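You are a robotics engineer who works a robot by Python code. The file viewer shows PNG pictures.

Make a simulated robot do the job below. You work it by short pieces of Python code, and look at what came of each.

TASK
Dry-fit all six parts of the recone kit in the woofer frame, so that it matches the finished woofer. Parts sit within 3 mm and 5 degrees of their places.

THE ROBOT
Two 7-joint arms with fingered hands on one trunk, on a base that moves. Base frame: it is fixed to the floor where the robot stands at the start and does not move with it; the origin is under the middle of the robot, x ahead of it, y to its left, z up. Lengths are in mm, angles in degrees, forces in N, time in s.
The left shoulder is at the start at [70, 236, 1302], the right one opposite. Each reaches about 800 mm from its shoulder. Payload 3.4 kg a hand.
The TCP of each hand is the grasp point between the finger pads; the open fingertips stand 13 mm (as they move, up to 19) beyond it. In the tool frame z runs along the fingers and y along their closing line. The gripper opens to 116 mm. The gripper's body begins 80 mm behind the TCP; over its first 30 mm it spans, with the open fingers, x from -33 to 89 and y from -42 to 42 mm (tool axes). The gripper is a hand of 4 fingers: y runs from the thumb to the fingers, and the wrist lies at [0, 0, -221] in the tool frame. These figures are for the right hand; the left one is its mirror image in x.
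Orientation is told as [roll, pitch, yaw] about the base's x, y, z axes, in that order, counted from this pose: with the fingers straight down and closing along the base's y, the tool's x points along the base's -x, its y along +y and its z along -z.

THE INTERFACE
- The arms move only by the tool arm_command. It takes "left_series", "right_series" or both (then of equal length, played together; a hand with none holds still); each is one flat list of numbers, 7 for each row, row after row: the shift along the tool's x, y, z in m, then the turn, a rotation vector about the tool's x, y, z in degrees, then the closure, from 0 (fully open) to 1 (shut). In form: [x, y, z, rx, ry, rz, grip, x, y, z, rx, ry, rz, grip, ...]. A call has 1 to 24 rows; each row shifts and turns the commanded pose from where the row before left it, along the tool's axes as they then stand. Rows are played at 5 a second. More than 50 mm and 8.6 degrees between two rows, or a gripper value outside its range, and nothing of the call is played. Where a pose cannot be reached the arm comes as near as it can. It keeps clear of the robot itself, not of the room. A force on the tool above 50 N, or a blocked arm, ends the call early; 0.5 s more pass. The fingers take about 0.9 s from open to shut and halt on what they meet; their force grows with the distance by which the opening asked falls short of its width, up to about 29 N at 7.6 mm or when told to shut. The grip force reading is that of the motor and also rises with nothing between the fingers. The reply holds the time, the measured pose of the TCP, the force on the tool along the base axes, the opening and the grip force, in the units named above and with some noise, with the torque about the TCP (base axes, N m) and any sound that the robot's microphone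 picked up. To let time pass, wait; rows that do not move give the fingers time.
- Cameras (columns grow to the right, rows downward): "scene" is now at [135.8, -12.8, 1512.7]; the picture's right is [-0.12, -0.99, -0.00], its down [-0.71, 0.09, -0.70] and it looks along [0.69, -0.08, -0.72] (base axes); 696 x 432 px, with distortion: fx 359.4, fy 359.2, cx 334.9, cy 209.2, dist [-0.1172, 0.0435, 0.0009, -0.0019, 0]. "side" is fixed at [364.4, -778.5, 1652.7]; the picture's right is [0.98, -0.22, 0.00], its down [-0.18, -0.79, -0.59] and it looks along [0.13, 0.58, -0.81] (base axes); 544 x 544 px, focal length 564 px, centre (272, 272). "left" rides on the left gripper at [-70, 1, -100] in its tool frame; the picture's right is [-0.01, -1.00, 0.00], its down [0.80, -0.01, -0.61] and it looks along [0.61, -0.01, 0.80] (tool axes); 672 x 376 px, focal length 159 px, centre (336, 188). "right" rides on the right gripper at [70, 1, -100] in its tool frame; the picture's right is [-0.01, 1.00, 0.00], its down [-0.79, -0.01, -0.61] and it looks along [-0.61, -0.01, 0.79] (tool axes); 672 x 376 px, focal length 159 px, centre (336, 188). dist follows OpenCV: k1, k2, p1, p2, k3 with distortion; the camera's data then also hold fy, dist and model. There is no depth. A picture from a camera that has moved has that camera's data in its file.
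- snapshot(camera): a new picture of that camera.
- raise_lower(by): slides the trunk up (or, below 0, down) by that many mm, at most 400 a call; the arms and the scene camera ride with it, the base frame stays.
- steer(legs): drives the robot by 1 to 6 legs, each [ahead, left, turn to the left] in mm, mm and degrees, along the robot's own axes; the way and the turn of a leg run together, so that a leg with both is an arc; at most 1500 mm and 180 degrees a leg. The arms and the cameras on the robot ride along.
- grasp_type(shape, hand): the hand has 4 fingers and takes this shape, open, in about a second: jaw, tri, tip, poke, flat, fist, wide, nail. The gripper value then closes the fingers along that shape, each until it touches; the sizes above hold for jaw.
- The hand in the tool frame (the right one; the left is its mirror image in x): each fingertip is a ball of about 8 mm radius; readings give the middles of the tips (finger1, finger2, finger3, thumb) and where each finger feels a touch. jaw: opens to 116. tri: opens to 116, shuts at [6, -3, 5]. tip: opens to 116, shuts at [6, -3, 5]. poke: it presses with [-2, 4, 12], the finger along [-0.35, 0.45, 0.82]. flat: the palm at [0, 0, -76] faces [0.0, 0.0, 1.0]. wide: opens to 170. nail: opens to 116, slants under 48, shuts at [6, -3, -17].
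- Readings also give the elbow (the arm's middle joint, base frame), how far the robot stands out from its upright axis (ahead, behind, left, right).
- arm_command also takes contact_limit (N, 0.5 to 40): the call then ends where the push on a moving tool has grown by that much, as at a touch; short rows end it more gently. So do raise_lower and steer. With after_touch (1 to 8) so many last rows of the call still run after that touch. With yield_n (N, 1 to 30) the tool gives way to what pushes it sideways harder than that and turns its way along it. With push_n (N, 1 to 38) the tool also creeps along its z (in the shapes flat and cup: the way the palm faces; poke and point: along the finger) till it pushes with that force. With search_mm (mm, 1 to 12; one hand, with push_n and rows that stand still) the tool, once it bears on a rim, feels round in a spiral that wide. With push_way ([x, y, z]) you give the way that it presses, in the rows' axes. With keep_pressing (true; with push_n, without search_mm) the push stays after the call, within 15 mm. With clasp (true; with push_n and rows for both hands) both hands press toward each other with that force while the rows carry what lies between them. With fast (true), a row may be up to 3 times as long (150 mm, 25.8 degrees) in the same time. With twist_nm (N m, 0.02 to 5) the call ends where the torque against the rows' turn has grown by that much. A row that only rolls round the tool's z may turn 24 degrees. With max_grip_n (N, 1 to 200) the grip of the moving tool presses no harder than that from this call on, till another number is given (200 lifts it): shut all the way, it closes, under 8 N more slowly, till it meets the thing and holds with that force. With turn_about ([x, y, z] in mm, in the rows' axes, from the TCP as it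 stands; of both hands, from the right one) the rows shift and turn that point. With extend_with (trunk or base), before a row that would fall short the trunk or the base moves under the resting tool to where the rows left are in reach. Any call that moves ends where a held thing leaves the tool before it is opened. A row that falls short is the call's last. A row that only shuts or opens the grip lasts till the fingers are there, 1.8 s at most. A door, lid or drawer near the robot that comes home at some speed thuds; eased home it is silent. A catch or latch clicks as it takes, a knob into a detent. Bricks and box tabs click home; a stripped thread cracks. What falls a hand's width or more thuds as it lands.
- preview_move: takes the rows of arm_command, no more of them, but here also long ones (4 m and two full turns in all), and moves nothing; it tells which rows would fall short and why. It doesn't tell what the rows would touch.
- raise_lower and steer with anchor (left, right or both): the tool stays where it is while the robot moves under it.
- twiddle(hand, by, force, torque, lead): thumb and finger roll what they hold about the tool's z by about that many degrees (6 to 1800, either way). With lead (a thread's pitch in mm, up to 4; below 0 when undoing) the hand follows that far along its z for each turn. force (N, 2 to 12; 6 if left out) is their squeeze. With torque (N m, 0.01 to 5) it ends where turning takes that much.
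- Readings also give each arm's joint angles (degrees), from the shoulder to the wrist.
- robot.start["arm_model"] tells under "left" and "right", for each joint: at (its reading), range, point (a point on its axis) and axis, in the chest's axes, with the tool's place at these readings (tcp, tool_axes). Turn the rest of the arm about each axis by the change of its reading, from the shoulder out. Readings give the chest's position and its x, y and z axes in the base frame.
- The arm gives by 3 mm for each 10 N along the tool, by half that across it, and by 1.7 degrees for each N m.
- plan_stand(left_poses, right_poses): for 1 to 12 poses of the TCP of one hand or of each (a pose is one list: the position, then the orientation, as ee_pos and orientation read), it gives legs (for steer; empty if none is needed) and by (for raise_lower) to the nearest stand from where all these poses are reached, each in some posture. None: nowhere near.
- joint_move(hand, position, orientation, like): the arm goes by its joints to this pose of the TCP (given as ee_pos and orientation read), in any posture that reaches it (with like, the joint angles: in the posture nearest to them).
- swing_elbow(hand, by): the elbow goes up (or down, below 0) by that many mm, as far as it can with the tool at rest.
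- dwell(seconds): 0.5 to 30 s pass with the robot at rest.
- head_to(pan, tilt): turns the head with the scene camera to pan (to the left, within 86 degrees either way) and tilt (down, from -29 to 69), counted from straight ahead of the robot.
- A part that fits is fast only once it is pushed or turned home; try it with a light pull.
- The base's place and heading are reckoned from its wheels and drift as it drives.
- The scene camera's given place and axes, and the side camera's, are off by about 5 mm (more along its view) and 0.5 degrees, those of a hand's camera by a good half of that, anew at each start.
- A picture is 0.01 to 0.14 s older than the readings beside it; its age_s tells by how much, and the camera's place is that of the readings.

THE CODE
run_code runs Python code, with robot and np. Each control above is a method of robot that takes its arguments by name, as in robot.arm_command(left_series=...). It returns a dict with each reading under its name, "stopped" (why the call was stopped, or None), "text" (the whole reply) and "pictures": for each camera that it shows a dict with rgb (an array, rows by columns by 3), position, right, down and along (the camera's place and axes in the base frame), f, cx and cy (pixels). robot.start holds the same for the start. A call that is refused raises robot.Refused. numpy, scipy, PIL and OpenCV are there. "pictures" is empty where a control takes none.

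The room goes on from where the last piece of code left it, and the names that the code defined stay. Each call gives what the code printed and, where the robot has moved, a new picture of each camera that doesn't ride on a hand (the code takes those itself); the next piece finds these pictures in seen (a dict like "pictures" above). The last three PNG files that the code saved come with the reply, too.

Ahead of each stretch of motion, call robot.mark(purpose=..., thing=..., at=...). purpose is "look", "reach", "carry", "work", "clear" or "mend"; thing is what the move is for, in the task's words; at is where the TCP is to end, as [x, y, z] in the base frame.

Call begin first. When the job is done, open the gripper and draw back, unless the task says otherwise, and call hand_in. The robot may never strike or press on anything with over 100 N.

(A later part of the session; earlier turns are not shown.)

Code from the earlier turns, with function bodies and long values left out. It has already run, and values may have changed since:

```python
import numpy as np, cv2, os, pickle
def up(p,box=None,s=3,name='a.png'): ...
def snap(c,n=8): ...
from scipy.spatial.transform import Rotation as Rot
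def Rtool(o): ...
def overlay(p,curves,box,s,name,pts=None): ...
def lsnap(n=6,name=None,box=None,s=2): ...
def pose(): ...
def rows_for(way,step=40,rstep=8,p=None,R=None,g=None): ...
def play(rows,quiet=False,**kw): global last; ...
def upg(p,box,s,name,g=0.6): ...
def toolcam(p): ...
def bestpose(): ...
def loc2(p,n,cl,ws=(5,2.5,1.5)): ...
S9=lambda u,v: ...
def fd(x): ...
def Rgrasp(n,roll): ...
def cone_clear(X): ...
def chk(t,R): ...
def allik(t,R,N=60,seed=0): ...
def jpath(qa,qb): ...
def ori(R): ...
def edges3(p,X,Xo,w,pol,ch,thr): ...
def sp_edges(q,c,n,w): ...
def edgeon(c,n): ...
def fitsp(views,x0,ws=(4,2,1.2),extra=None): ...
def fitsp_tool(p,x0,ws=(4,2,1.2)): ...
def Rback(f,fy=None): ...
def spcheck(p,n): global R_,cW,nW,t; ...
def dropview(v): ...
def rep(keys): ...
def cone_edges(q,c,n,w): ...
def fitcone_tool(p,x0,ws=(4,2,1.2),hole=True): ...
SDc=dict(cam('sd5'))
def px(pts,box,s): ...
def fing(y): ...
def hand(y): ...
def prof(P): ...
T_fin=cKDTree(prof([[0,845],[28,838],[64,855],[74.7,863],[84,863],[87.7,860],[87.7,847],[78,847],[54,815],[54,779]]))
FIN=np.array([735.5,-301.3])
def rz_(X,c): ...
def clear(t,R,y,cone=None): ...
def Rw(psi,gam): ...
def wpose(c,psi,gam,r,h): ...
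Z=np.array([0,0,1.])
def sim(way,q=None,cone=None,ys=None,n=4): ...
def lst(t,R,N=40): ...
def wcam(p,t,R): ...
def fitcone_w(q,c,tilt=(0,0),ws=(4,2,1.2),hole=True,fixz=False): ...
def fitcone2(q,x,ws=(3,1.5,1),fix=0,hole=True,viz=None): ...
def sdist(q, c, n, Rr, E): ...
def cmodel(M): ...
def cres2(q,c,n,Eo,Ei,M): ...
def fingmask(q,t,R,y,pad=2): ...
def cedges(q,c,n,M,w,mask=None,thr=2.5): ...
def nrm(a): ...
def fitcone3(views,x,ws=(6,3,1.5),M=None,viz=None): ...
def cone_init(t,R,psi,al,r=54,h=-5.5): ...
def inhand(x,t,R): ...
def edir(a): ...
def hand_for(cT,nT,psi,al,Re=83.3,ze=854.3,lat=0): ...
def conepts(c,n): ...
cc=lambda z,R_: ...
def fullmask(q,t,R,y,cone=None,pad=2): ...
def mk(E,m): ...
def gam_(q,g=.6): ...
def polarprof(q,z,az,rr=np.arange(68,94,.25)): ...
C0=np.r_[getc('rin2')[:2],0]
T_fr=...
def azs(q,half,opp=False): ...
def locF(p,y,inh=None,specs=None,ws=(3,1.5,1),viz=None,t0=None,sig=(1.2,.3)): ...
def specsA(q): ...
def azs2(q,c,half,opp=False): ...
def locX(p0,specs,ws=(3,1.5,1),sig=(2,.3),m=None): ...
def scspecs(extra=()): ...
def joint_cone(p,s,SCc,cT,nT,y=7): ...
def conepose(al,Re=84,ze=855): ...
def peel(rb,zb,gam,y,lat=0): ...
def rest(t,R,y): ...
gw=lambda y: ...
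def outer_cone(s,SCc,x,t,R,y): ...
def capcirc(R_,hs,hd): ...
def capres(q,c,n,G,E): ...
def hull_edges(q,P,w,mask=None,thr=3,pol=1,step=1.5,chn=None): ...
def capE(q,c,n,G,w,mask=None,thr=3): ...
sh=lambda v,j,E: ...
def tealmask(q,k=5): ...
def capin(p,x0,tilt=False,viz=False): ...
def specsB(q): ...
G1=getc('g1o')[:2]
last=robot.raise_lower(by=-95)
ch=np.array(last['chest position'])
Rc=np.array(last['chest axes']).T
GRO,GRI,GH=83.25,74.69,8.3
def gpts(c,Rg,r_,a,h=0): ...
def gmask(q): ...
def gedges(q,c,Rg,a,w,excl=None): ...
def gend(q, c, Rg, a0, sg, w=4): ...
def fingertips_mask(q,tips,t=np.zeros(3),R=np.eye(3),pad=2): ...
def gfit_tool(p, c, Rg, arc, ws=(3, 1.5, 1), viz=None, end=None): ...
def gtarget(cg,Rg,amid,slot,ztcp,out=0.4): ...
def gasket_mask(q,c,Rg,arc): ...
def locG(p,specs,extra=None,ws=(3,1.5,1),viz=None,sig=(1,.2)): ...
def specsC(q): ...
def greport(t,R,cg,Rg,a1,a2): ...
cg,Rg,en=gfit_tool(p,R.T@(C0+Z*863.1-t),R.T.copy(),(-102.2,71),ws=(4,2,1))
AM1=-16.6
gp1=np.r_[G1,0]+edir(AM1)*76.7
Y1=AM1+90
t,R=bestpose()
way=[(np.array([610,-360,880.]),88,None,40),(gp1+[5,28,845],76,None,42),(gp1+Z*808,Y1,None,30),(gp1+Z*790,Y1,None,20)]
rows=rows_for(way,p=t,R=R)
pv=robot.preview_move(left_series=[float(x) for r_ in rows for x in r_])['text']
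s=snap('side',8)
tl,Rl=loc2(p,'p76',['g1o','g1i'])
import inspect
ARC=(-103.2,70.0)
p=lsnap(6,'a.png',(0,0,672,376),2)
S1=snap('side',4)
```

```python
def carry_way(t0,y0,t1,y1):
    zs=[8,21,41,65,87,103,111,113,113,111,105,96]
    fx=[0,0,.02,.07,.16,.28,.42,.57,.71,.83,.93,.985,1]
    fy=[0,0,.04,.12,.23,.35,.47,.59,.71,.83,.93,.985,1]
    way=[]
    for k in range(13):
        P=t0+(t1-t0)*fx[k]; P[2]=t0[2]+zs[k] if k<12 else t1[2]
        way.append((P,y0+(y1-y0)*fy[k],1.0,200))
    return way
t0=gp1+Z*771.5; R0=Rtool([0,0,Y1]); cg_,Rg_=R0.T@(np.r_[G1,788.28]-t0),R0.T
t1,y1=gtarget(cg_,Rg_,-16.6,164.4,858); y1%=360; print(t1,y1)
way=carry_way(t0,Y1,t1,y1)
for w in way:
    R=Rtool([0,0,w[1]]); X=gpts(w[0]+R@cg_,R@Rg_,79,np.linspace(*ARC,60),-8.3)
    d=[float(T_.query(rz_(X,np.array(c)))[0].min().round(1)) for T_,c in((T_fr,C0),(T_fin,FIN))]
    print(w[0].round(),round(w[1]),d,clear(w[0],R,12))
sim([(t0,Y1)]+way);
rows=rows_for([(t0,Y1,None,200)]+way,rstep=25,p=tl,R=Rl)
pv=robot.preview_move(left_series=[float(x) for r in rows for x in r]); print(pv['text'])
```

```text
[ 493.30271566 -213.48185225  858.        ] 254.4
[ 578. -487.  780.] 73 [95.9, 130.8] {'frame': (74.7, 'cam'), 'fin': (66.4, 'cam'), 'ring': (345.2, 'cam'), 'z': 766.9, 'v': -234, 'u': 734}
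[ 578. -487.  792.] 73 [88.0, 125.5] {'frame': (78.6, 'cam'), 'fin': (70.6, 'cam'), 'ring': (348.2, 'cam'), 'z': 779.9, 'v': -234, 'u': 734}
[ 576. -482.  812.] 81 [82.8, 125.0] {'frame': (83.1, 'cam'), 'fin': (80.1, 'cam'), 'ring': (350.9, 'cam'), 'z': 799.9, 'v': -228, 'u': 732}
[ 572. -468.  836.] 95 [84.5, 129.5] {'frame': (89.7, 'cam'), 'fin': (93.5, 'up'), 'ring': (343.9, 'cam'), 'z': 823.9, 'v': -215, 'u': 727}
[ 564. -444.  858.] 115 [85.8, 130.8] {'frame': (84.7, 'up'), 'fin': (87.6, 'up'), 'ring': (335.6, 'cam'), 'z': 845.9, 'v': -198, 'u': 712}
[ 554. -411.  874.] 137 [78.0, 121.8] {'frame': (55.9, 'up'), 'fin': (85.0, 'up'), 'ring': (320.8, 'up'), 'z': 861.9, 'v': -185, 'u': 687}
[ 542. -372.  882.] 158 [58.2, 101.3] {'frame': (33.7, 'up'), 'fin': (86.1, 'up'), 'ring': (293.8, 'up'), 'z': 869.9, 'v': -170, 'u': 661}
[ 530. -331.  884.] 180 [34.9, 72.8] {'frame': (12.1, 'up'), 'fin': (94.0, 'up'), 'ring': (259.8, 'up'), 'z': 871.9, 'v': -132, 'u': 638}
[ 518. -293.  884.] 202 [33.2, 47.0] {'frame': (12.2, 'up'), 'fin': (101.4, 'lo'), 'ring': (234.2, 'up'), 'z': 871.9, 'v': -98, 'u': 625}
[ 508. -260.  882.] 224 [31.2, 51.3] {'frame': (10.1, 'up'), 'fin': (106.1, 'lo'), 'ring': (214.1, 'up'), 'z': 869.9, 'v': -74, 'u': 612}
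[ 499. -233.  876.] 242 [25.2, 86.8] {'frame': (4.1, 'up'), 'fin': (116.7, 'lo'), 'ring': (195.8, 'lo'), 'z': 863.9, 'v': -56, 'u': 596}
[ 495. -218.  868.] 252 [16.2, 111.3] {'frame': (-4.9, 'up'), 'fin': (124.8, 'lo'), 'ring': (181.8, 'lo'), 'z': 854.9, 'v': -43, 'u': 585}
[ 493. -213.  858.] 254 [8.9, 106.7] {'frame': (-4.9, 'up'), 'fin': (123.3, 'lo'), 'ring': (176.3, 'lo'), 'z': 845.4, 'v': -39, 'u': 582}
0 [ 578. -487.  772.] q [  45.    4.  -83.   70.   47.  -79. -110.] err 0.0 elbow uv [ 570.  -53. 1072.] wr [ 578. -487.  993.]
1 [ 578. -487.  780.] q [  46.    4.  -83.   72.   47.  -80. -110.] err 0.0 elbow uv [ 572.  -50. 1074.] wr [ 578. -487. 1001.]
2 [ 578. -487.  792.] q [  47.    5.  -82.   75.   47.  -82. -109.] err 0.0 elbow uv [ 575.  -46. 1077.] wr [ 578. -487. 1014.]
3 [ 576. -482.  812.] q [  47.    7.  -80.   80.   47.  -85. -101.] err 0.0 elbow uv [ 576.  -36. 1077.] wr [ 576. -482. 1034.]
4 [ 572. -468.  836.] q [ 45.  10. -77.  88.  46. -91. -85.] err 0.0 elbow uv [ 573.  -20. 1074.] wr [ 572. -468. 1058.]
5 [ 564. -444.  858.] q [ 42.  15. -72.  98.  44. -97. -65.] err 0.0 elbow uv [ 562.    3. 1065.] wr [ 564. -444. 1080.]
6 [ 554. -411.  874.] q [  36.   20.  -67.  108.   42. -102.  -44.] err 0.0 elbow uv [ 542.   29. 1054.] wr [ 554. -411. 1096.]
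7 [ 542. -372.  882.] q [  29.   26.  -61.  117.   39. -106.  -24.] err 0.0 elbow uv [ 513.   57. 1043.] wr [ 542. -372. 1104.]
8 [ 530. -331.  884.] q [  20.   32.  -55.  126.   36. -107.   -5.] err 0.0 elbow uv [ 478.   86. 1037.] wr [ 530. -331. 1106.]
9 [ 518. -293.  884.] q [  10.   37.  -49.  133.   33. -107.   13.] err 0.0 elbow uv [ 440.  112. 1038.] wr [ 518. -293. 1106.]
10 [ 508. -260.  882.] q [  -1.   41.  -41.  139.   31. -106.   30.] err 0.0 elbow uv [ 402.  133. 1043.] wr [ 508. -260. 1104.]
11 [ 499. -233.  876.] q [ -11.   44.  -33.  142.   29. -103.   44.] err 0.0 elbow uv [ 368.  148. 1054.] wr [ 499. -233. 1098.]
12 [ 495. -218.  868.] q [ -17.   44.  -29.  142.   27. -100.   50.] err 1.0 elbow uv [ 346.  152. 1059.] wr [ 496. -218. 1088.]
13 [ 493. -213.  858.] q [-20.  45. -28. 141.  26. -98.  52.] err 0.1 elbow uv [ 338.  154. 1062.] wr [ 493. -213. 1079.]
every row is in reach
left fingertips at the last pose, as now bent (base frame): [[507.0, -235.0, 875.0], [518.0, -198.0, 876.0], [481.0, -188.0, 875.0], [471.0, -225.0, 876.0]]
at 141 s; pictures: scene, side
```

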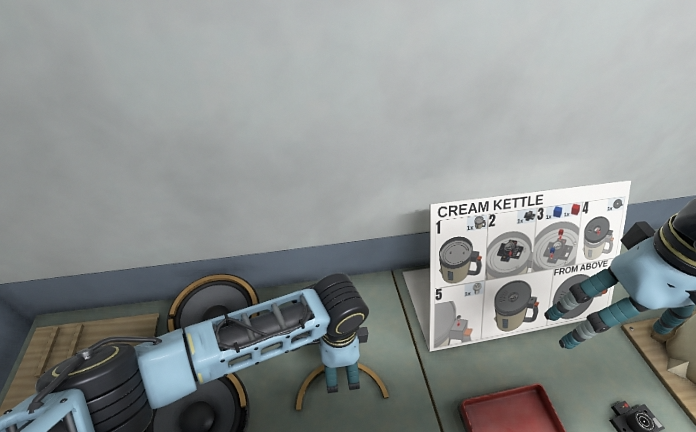

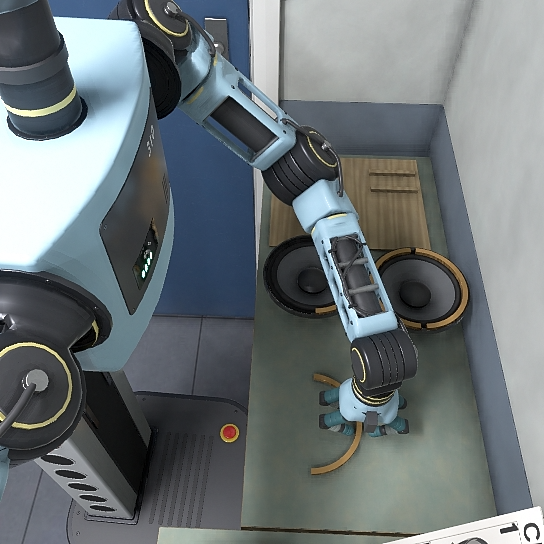

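```python
print([ (j['range']) for j in robot.start['arm_model']['left']['joints']] if 'joints' in robot.start['arm_model']['left'] else robot.start['arm_model']['left'])
robot.mark(purpose='reach',thing='gasket half',at=[float(x) for x in gp1+Z*771.5])
play(rows_for([(gp1+Z*783,Y1,None,15),(gp1+Z*775.5,Y1,None,8)],p=tl,R=Rl),quiet=True)
play([[0,0,0,0,0,0,0.81]]*4,push_n=3)
p=lsnap(4,'a.png',(150,0,450,280),4)
```

```text
{'at': [66.15, -1.74, -64.51, 73.91, -121.42, 106.01, -24.36], 'range': [[-66.0, 170.0], [-23.0, 147.0], [-147.0, 147.0], [2.0, 144.0], [-164.0, 164.0], [-115.0, 115.0], [-172.0, 172.0]], 'point': [[67.3, 171.4, -0.1], [67.3, 238.3, -0.2], [142.4, 235.7, -33.2], [321.8, 203.9, -98.5], [384.3, 125.3, -85.7], [465.9, -55.3, -28.1], [466.1, -55.4, -83.1]], 'axis': [[0.0, -1.0, 0.0017], [0.4024, 0.0015, 0.9155], [-0.915, 0.0311, 0.4021], [-0.3752, -0.4315, -0.8204], [-0.3958, 0.8749, -0.2792], [0.9109, 0.4126, 0.0018], [-0.003, 0.0024, 1.0]], 'slides': [False, False, False, False, False, False, False], 'tcp': [466.6, -55.8, -249.5], 'tool_axes': [[-1.0, -0.0001, -0.003], [-0.0001, 1.0, -0.0024], [0.003, -0.0024, -1.0]]}
stopped None
time 143.1
left_ee_pos [578.7, -485.5, 772.0]
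left_orientation [-0.2, 0.1, 73.3]
left_wrist_force [-0.6, 0.0, 0.5]
left_wrist_torque [-0.04, 0.0, -0.01]
left_width 22.0
left_grasp_force 0.1
left_fingertips [[-18.8, 18.8, -16.7], [18.7, 18.1, -18.0], [19.2, -18.5, -16.9], [-19.5, -19.0, -18.2]]
left_joint angles [45.3, 4.4, -83.2, 71.6, 46.4, -78.6, -110.0]
elbow uv [ 573.  -46. 1072.] chest [216.0, -329.8, 1263.5]
>> left_mean force: [-0.17, 0.21, -0.15]
>> left joints allow a turn about the tool's z of: [70.0, -180.0]
LP 78 [ 596.5 -419.8  872.3] [0. 0. 0.]
at 143 s; pictures: scene, side, a.png
```

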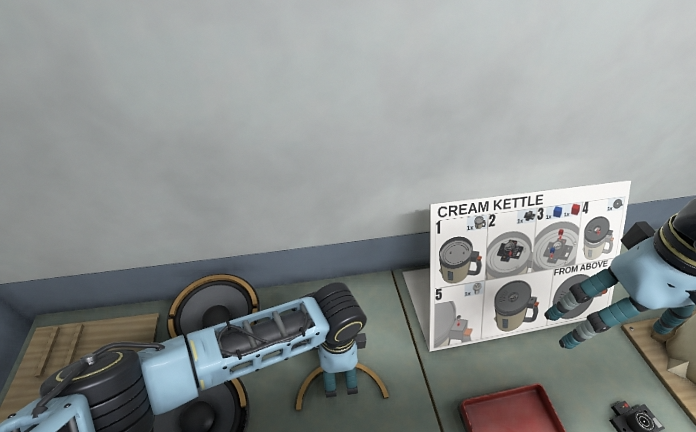

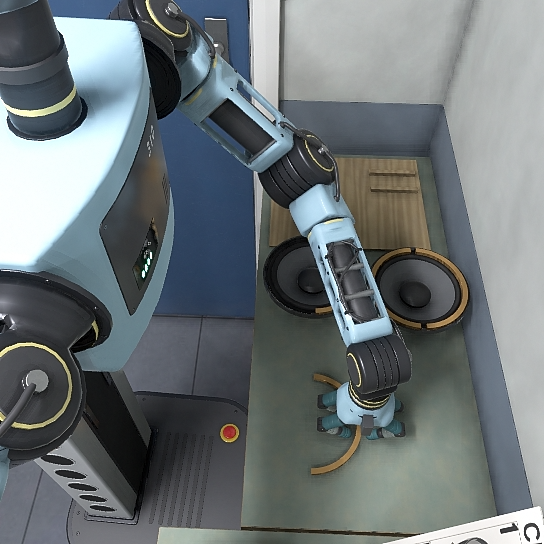

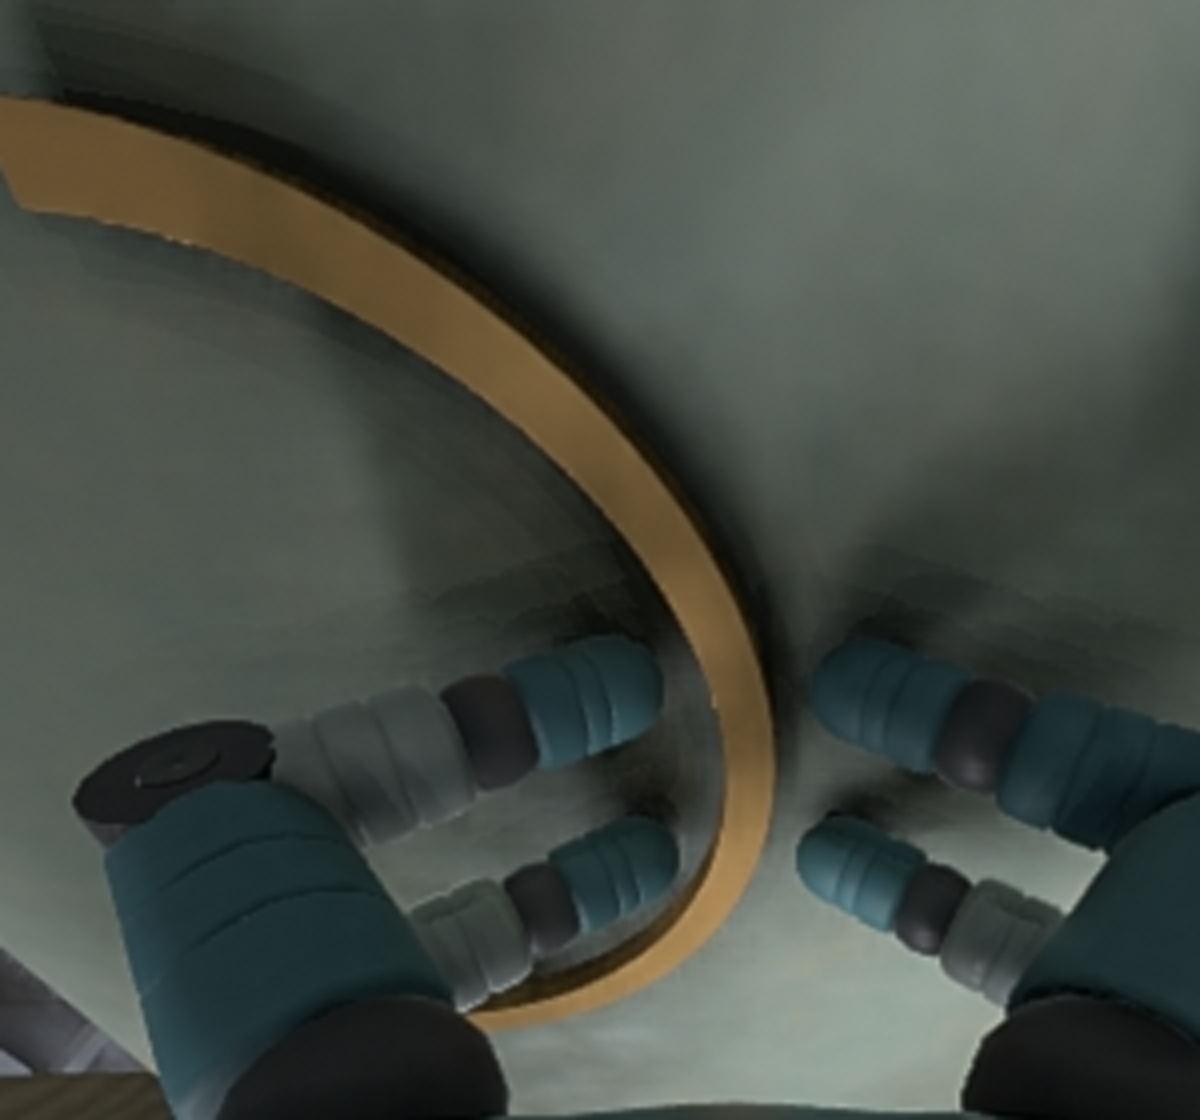

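```python
play([[0,0,0,0,0,0,0.81]]*3,push_n=3)
if last['left_wrist_force'][2]>1.2 or last['left_ee_pos'][2]<771.3:
    play([[0,0,0,0,0,0,1.0]]*3,push_n=3,max_grip_n=5)
p=lsnap(4)
cg,Rg=Rl.T@(np.r_[G1,788.28]-tl),Rl.T
cg[2]-= (tl[2]-last['left_ee_pos'][2])
print(cg)
cg1,Rg1,ends=gfit_tool(p,cg,Rg,ARC,ws=(5,3,1.5,1),viz=((100,0,450,280),4))
```

```text
stopped None
time 144.3
left_ee_pos [578.4, -485.4, 771.6]
left_orientation [-0.1, 0.2, 73.4]
left_wrist_force [-0.1, 0.2, 4.7]
left_wrist_torque [0.01, -0.03, -0.01]
left_width 22.0
left_grasp_force 0.2
left_fingertips [[-18.6, 19.2, -18.3], [18.7, 18.1, -18.0], [19.2, -19.4, -17.8], [-19.5, -19.0, -18.2]]
left_joint angles [45.2, 4.3, -83.3, 71.4, 46.3, -78.5, -110.0]
elbow uv [ 570.  -48. 1070.] chest [215.2, -331.1, 1263.3]
>> left_mean force: [-0.3, 0.02, 2.56]
>> left_touch: [[-18.9, 17.3, -8.4], -, [18.3, -17.3, -8.3], [-16.5, -17.4, -8.4]]
>> left joints allow a turn about the tool's z of: [70.0, -180.0]
stopped None
time 145.5
left_ee_pos [579.6, -485.6, 770.4]
left_orientation [-0.1, 0.2, 73.4]
left_wrist_force [-0.5, -0.2, 1.3]
left_wrist_torque [-0.01, 0.01, 0.04]
left_width 6.1
left_grasp_force 5.3
left_fingertips [[-19.5, 11.0, -18.1], [19.4, 11.1, -18.7], [19.3, -10.0, -18.0], [-18.9, -9.7, -18.0]]
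left_joint angles [45.2, 4.4, -83.3, 71.3, 46.4, -78.4, -110.1]
elbow uv [ 570.  -48. 1070.] chest [215.8, -329.6, 1263.6]
>> left_mean force: [0.02, 0.01, 2.7]
>> left_touch: [[-19.9, 5.2, -16.8], [18.5, 4.6, -17.2], [16.9, -4.1, -16.9], [-17.7, -3.3, -16.9]]
>> left joints allow a turn about the tool's z of: [70.0, -180.0]
LP 79 [ 596.9 -418.8  870.5] [0. 0. 0.]
[ -1.80955827  77.91272035 -17.28030303]
gasket c [  0.91  77.2  -17.27] tilt [-0.11 -0.21] sig [0.03 0.04 0.17 0.15 0.07] top at pinches [[0.75, -16.95], [0.29, -17.02]] ends [-100.00000000000003, 70.24999999999999] 75 61 0.1
at 146 s; pictures: scene, side, a.png
```

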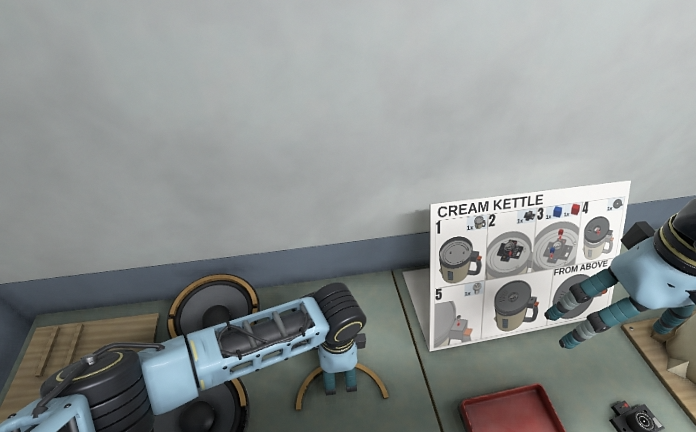

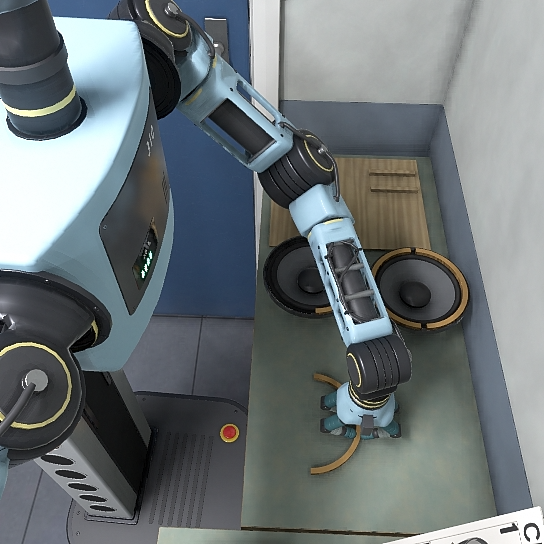

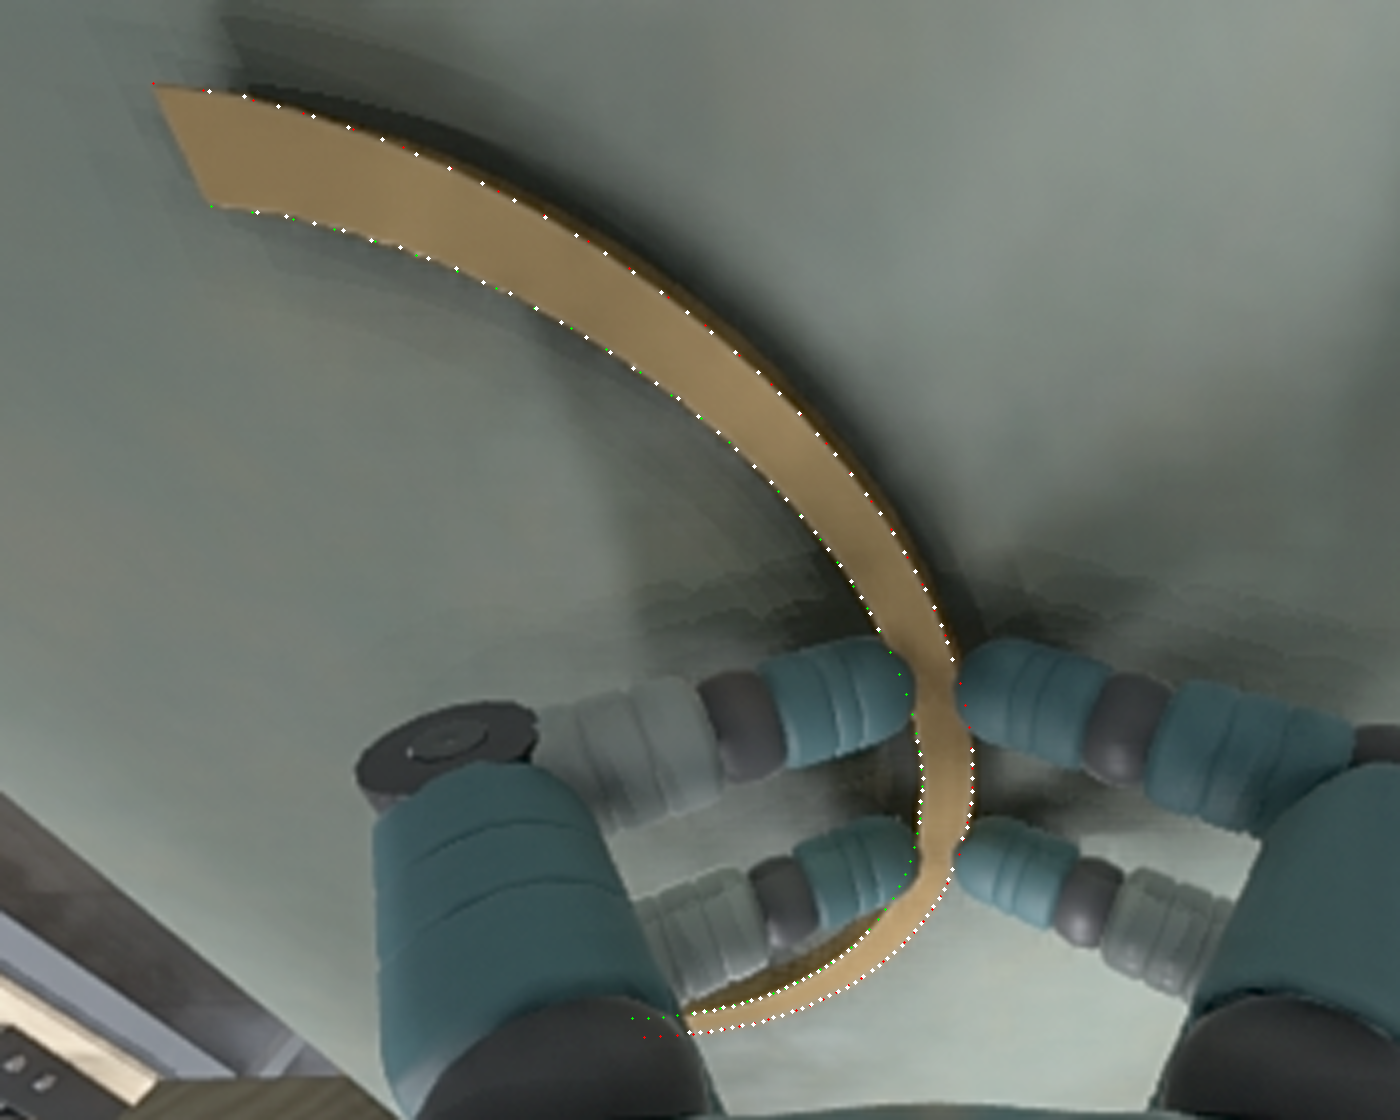

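```python
t0,R0=bestpose(); y0=float(last['left_orientation'][2]); print(t0)
t0=np.array([578.9,-485.5,771.0])*.5+t0*.5
t1,y1=gtarget(cg1,Rg1,70.25-86.6,164.4,860); y1%=360; print(t1,y1)
way=carry_way(t0,Y1,t1,y1)
rows=rows_for(way,rstep=25,p=t0,R=Rtool([0,0,Y1]),g=1.0); print(np.round(rows,3))
robot.mark(purpose='carry',thing='gasket half',at=[float(t1[0]),float(t1[1]),851.5])
play(rows,fast=True)
p=lsnap(4)
cg2,Rg2,ends=gfit_tool(p,cg1,Rg1,ARC,ws=(8,5,3,1.5,1),viz=((100,0,450,280),4))
```

```text
[ 578.60322649 -485.97958678  770.55344632]
[ 492.52186292 -214.42943291  860.        ] 254.55574045697995
[[  0.      0.     -0.008   0.      0.      0.      1.   ]
 [  0.      0.     -0.013   0.      0.      0.      1.   ]
 [ -0.005   0.003  -0.02    0.      0.     -7.246   1.   ]
 [ -0.013   0.006  -0.024   0.      0.    -14.492   1.   ]
 [ -0.025   0.006  -0.022   0.      0.    -19.927   1.   ]
 [ -0.034  -0.004  -0.016   0.      0.    -21.739   1.   ]
 [ -0.035  -0.019  -0.008   0.      0.    -21.739   1.   ]
 [ -0.027  -0.033  -0.002   0.      0.    -21.739   1.   ]
 [ -0.012  -0.038   0.      0.      0.    -21.739   1.   ]
 [  0.003  -0.034   0.002   0.      0.    -21.739   1.   ]
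 [  0.013  -0.026   0.006   0.      0.    -18.116   1.   ]
 [  0.011  -0.011   0.009   0.      0.     -9.964   1.   ]
 [  0.003  -0.002   0.007   0.      0.     -2.717   1.   ]]
stopped None
time 148.7
left_ee_pos [491.9, -214.5, 858.9]
left_orientation [0.1, 0.0, -105.5]
left_wrist_force [0.2, -0.3, -0.7]
left_wrist_torque [0.0, -0.04, 0.01]
left_width 6.2
left_grasp_force 5.1
left_fingertips [[-18.4, 9.8, -17.4], [18.7, 9.6, -18.3], [19.3, -10.0, -18.0], [-18.9, -9.7, -18.0]]
left_joint angles [-18.3, 47.0, -29.9, 141.7, 26.5, -97.1, 54.6]
elbow uv [ 347.  160. 1067.] chest [214.1, -328.1, 1262.5]
>> left_touch: [[-18.9, 4.6, -16.6], [19.6, 3.9, -17.4], [16.3, -3.7, -17.0], [-16.9, -3.9, -16.9]]
>> left joints allow a turn about the tool's z of: [250.0, -160.0]
LP 80 [ 473.3 -281.6  958. ] [0. 0. 0.]
gasket c [ -0.04  77.06 -12.45] tilt [0.39 3.9 ] sig [0.03 0.05 0.17 0.19 0.07] top at pinches [[0.59, -17.79], [0.58, -17.53]] ends [-106.5, 69.35] 32 58 0.09
at 149 s; pictures: scene, side, a.png
```

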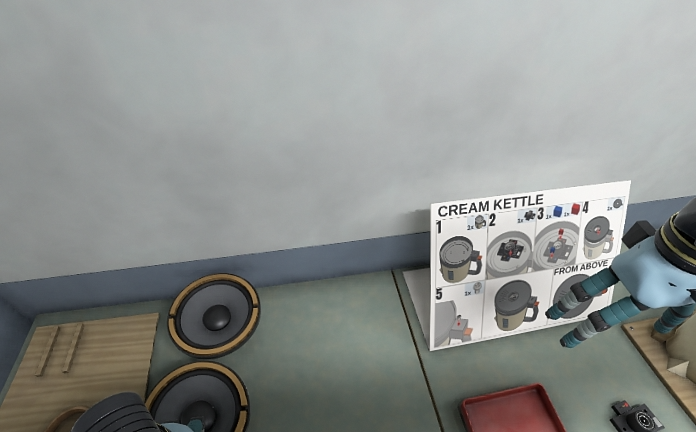

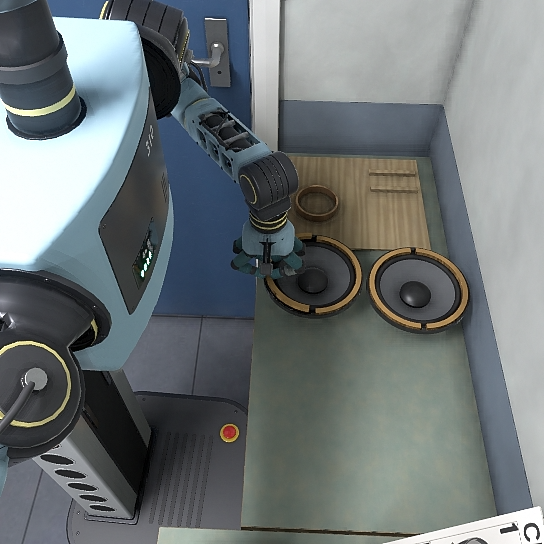

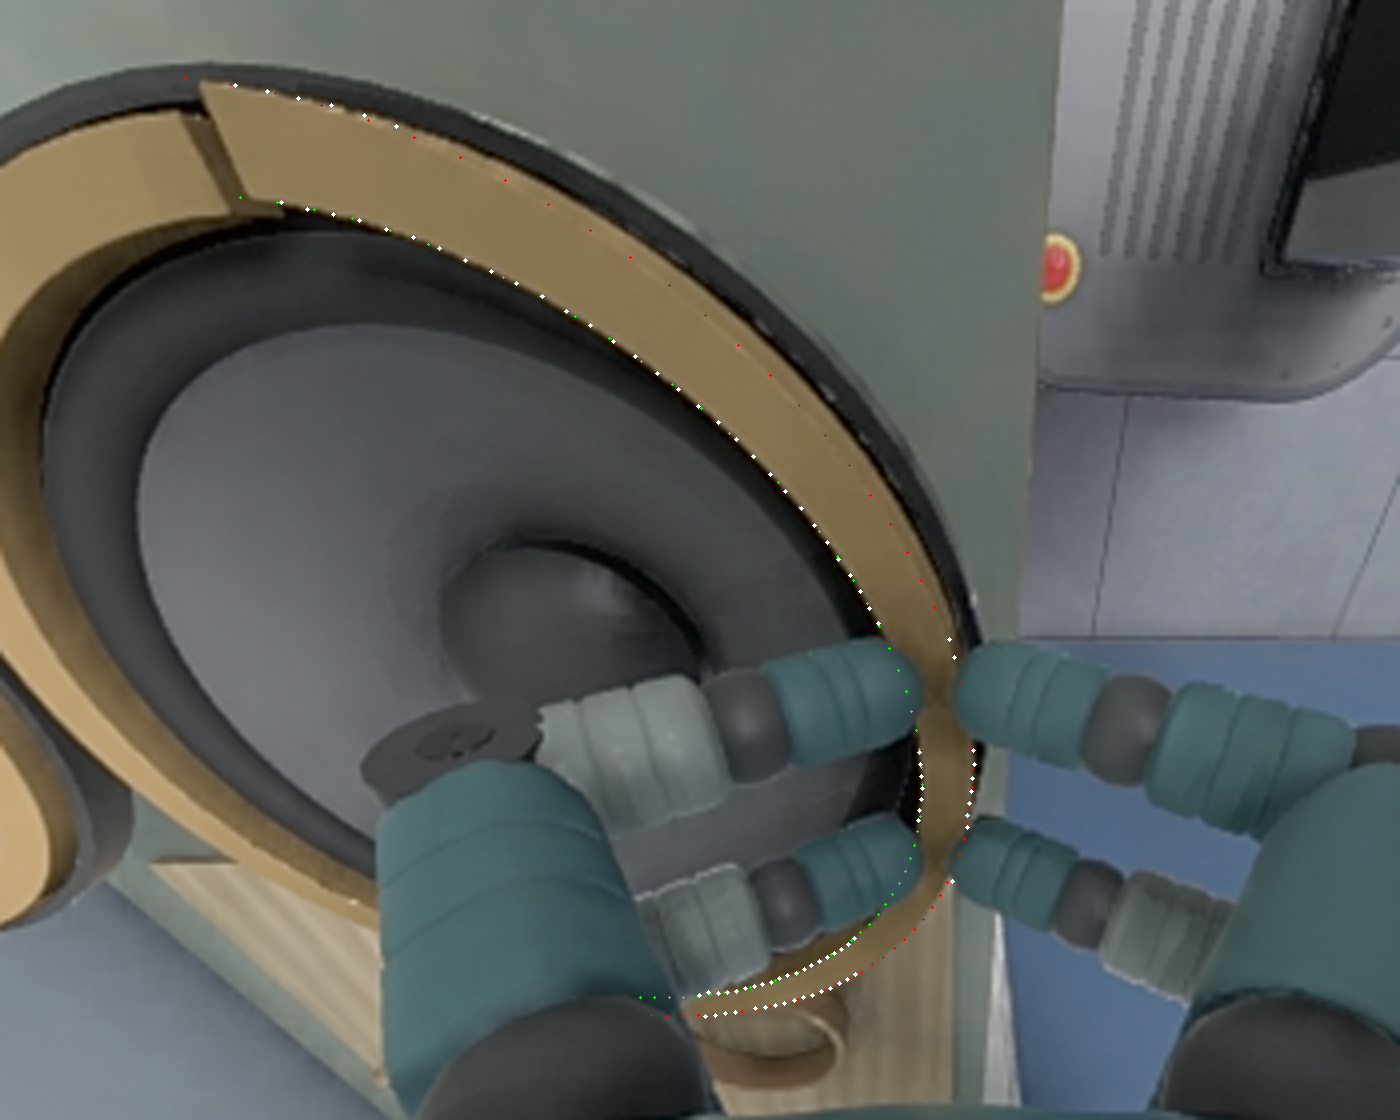

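```python
a2=69.35; a1=a2-173.2
tb,Rb=bestpose(); print(tb); greport(tb,Rb,cg2,Rg2,a1,a2)
tg,Rgg=locG(p,specsC,gasket_mask(toolcam(p),cg2,Rg2,(a1,a2)),viz=((0,0,450,280),3))
greport(tg,Rgg,cg2,Rg2,a1,a2)
S1=snap('side',6); S1c=dict(SDc); S1c['rgb']=S1['rgb']
c_,R_=tg+Rgg@cg2,Rgg@Rg2
overlay(S1c,[gpts(C0+Z*863.1,np.eye(3),r,np.linspace(-102.5,70.7,80)) for r in (GRO,GRI)]+[gpts(c_,R_,r,np.linspace(a1,a2,80)) for r in (GRO,GRI)],(250,220,385,330),9,'b.png')
```

```text
[ 491.85587925 -214.27598332  858.46623633]
centre [ -1.51  -0.67 871.19] az,dr,zbottom [(78.2, -1.01, 862.6), (107.2, -0.01, 865.1), (135.9, 0.92, 867.0), (164.2, 1.63, 868.0), (-167.5, 1.97, 867.7), (-139.4, 1.86, 866.2), (-111.2, 1.26, 863.8)]
loc [ 0.05 -0.42  0.67 -0.12 -0.03 -0.02] [0.2  0.27 0.4  0.12 0.11 0.2 ] [(88, 30, -0.03, 0.16), (64, 62, 0.0, 0.07)]
centre [ -1.47  -1.09 871.94] az,dr,zbottom [(78.1, -1.43, 863.2), (107.2, -0.44, 865.7), (136.0, 0.6, 867.7), (164.5, 1.47, 868.7), (-167.3, 2.02, 868.4), (-139.2, 2.1, 867.0), (-111.0, 1.65, 864.7)]
at 149 s; pictures: a.png, b.png
```

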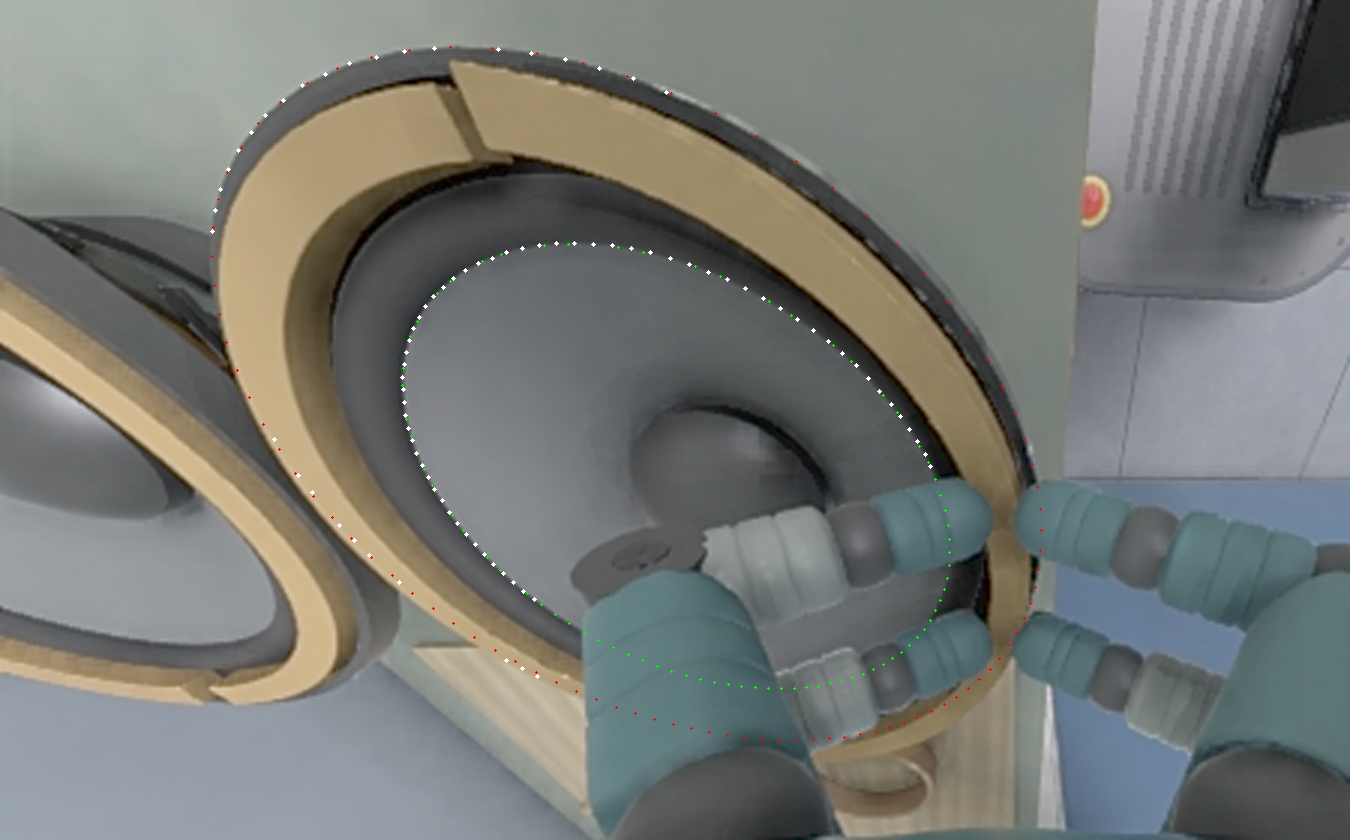

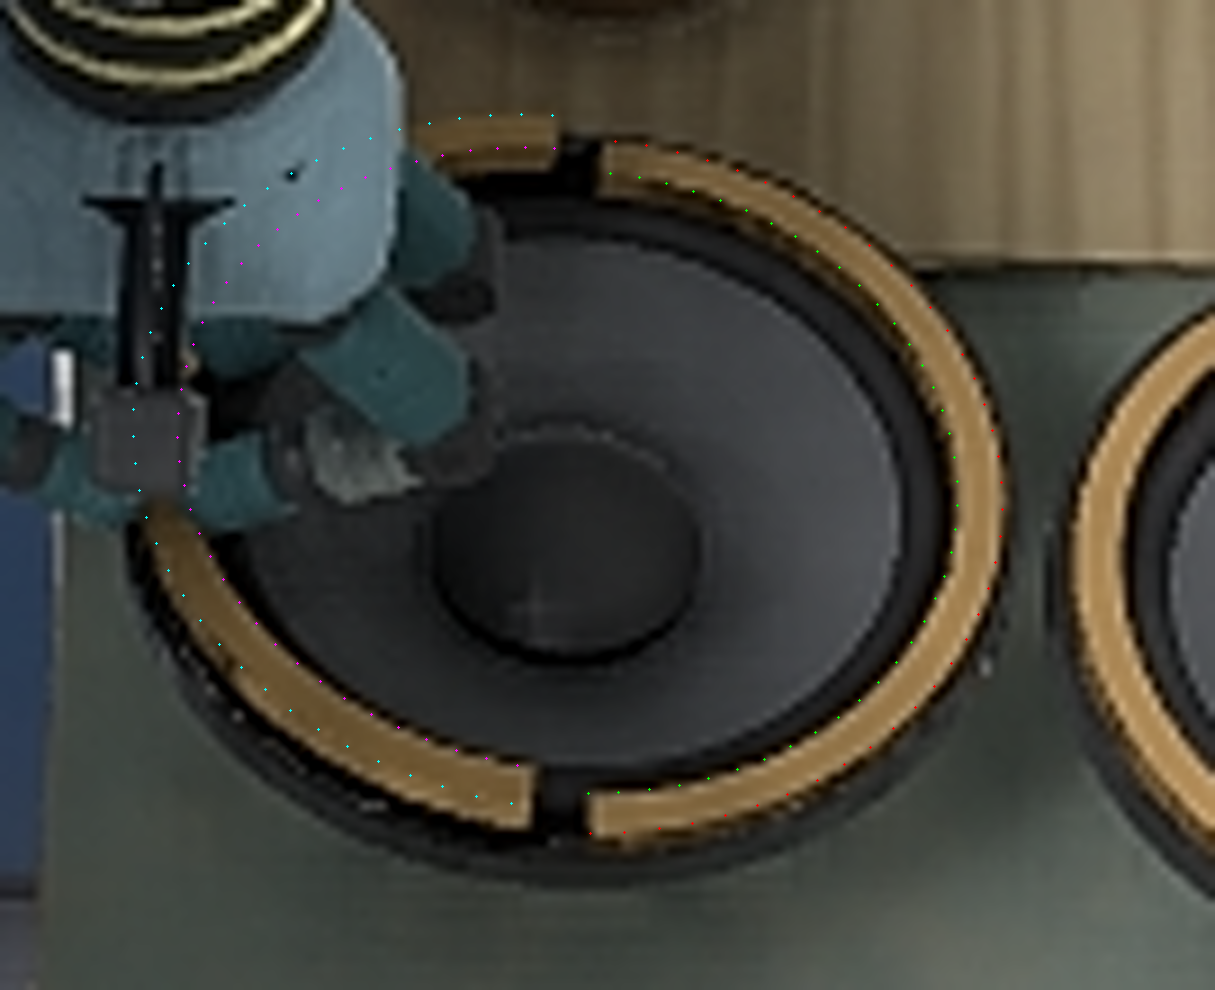

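```python
tm=(tb+tg)/2; Rm=Rb@Rot.from_rotvec(Rot.from_matrix(Rb.T@Rgg).as_rotvec()/2).as_matrix()
t2,y2=gtarget(cg2,Rg2,a2-86.6,164.3,851.7,out=0.0); print(tm,t2,y2%360)
greport(t2,Rtool([0,0,y2]),cg2,Rg2,a1,a2)
rows=rows_for([(t2+Z*4.5,y2,1.0,10),(t2,y2,1.0,5)],p=tm,R=Rm,g=1.0); print(np.round(rows,4))
play(rows)
p=lsnap(4)
cg3,Rg3,ends=gfit_tool(p,cg2,Rg2,(a1,a2),ws=(5,3,1.5,1),viz=((100,0,450,280),4))
a2=ends[1]; a1=a2-173.2
tb,Rb=bestpose(); print(tb); greport(tb,Rb,cg3,Rg3,a1,a2)
tg,Rgg=locG(p,specsC,gasket_mask(toolcam(p),cg3,Rg3,(a1,a2)))
greport(tg,Rgg,cg3,Rg3,a1,a2)
S1=snap('side',6); S1c=dict(SDc); S1c['rgb']=S1['rgb']
overlay(S1c,[gpts(C0+Z*863.1,np.eye(3),r,np.linspace(77.8,251,80)) for r in (GRO,GRI)],(250,220,385,330),9,'b.png')
```

```text
[ 491.88178505 -214.48662343  858.80245144] [ 493.01458061 -214.71958466  851.7       ] 255.3742243297335
centre [  0.     0.   864.15] az,dr,zbottom [(78.1, -0.03, 855.6), (106.9, 0.21, 858.2), (135.6, 0.34, 860.3), (164.3, 0.38, 861.2), (-166.9, 0.36, 860.9), (-138.2, 0.28, 859.3), (-109.5, 0.1, 856.8)]
[[ 0.0001  0.0011  0.0026  0.2299  0.063  -0.8784  1.    ]
 [ 0.      0.      0.0045  0.      0.     -0.      1.    ]]
stopped None
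time 149.6
left_ee_pos [493.4, -213.8, 851.7]
left_orientation [0.2, 0.1, -104.8]
left_wrist_force [-0.3, -1.0, -0.2]
left_wrist_torque [0.03, -0.02, -0.03]
left_width 6.2
left_grasp_force 4.8
left_fingertips [[-18.8, 10.3, -18.4], [18.7, 9.6, -18.3], [19.3, -10.0, -18.0], [-18.9, -9.7, -18.0]]
left_joint angles [-18.6, 46.8, -30.1, 140.4, 26.0, -95.9, 54.5]
elbow uv [ 343.  159. 1066.] chest [214.1, -328.0, 1262.5]
>> left_touch: [[-19.8, 5.3, -17.0], [18.9, 5.1, -16.7], [17.2, -3.6, -17.1], [-16.6, -4.2, -17.4]]
>> left joints allow a turn about the tool's z of: [250.0, -160.0]
LP 81 [ 475.1 -280.7  952.7] [0. 0. 0.]
gasket c [ -0.1   76.96 -12.68] tilt [0.57 3.76] sig [0.04 0.06 0.21 0.21 0.08] top at pinches [[0.46, -17.9], [0.49, -17.52]] ends [-107.0, 69.09999999999998] 29 57 0.09
[ 493.12062476 -213.3393528   852.24527023]
centre [ -0.14   1.04 865.21] az,dr,zbottom [(77.9, 0.93, 856.4), (106.3, 1.21, 858.9), (134.7, 1.14, 860.8), (163.2, 0.78, 861.8), (-168.2, 0.26, 861.6), (-139.3, -0.3, 860.2), (-110.3, -0.82, 858.0)]
loc [ 0.11 -0.34 -0.37 -0.14  0.04 -0.02] [0.19 0.26 0.35 0.11 0.1  0.19] [(88, 36, 0.06, 0.2), (64, 63, -0.12, 0.13)]
centre [ -0.02   0.72 864.84] az,dr,zbottom [(77.7, 0.62, 855.8), (106.3, 0.85, 858.3), (134.8, 0.82, 860.3), (163.4, 0.58, 861.4), (-167.9, 0.22, 861.3), (-139.1, -0.17, 860.0), (-110.1, -0.54, 857.8)]
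at 150 s; pictures: scene, side, a.png, b.png
```

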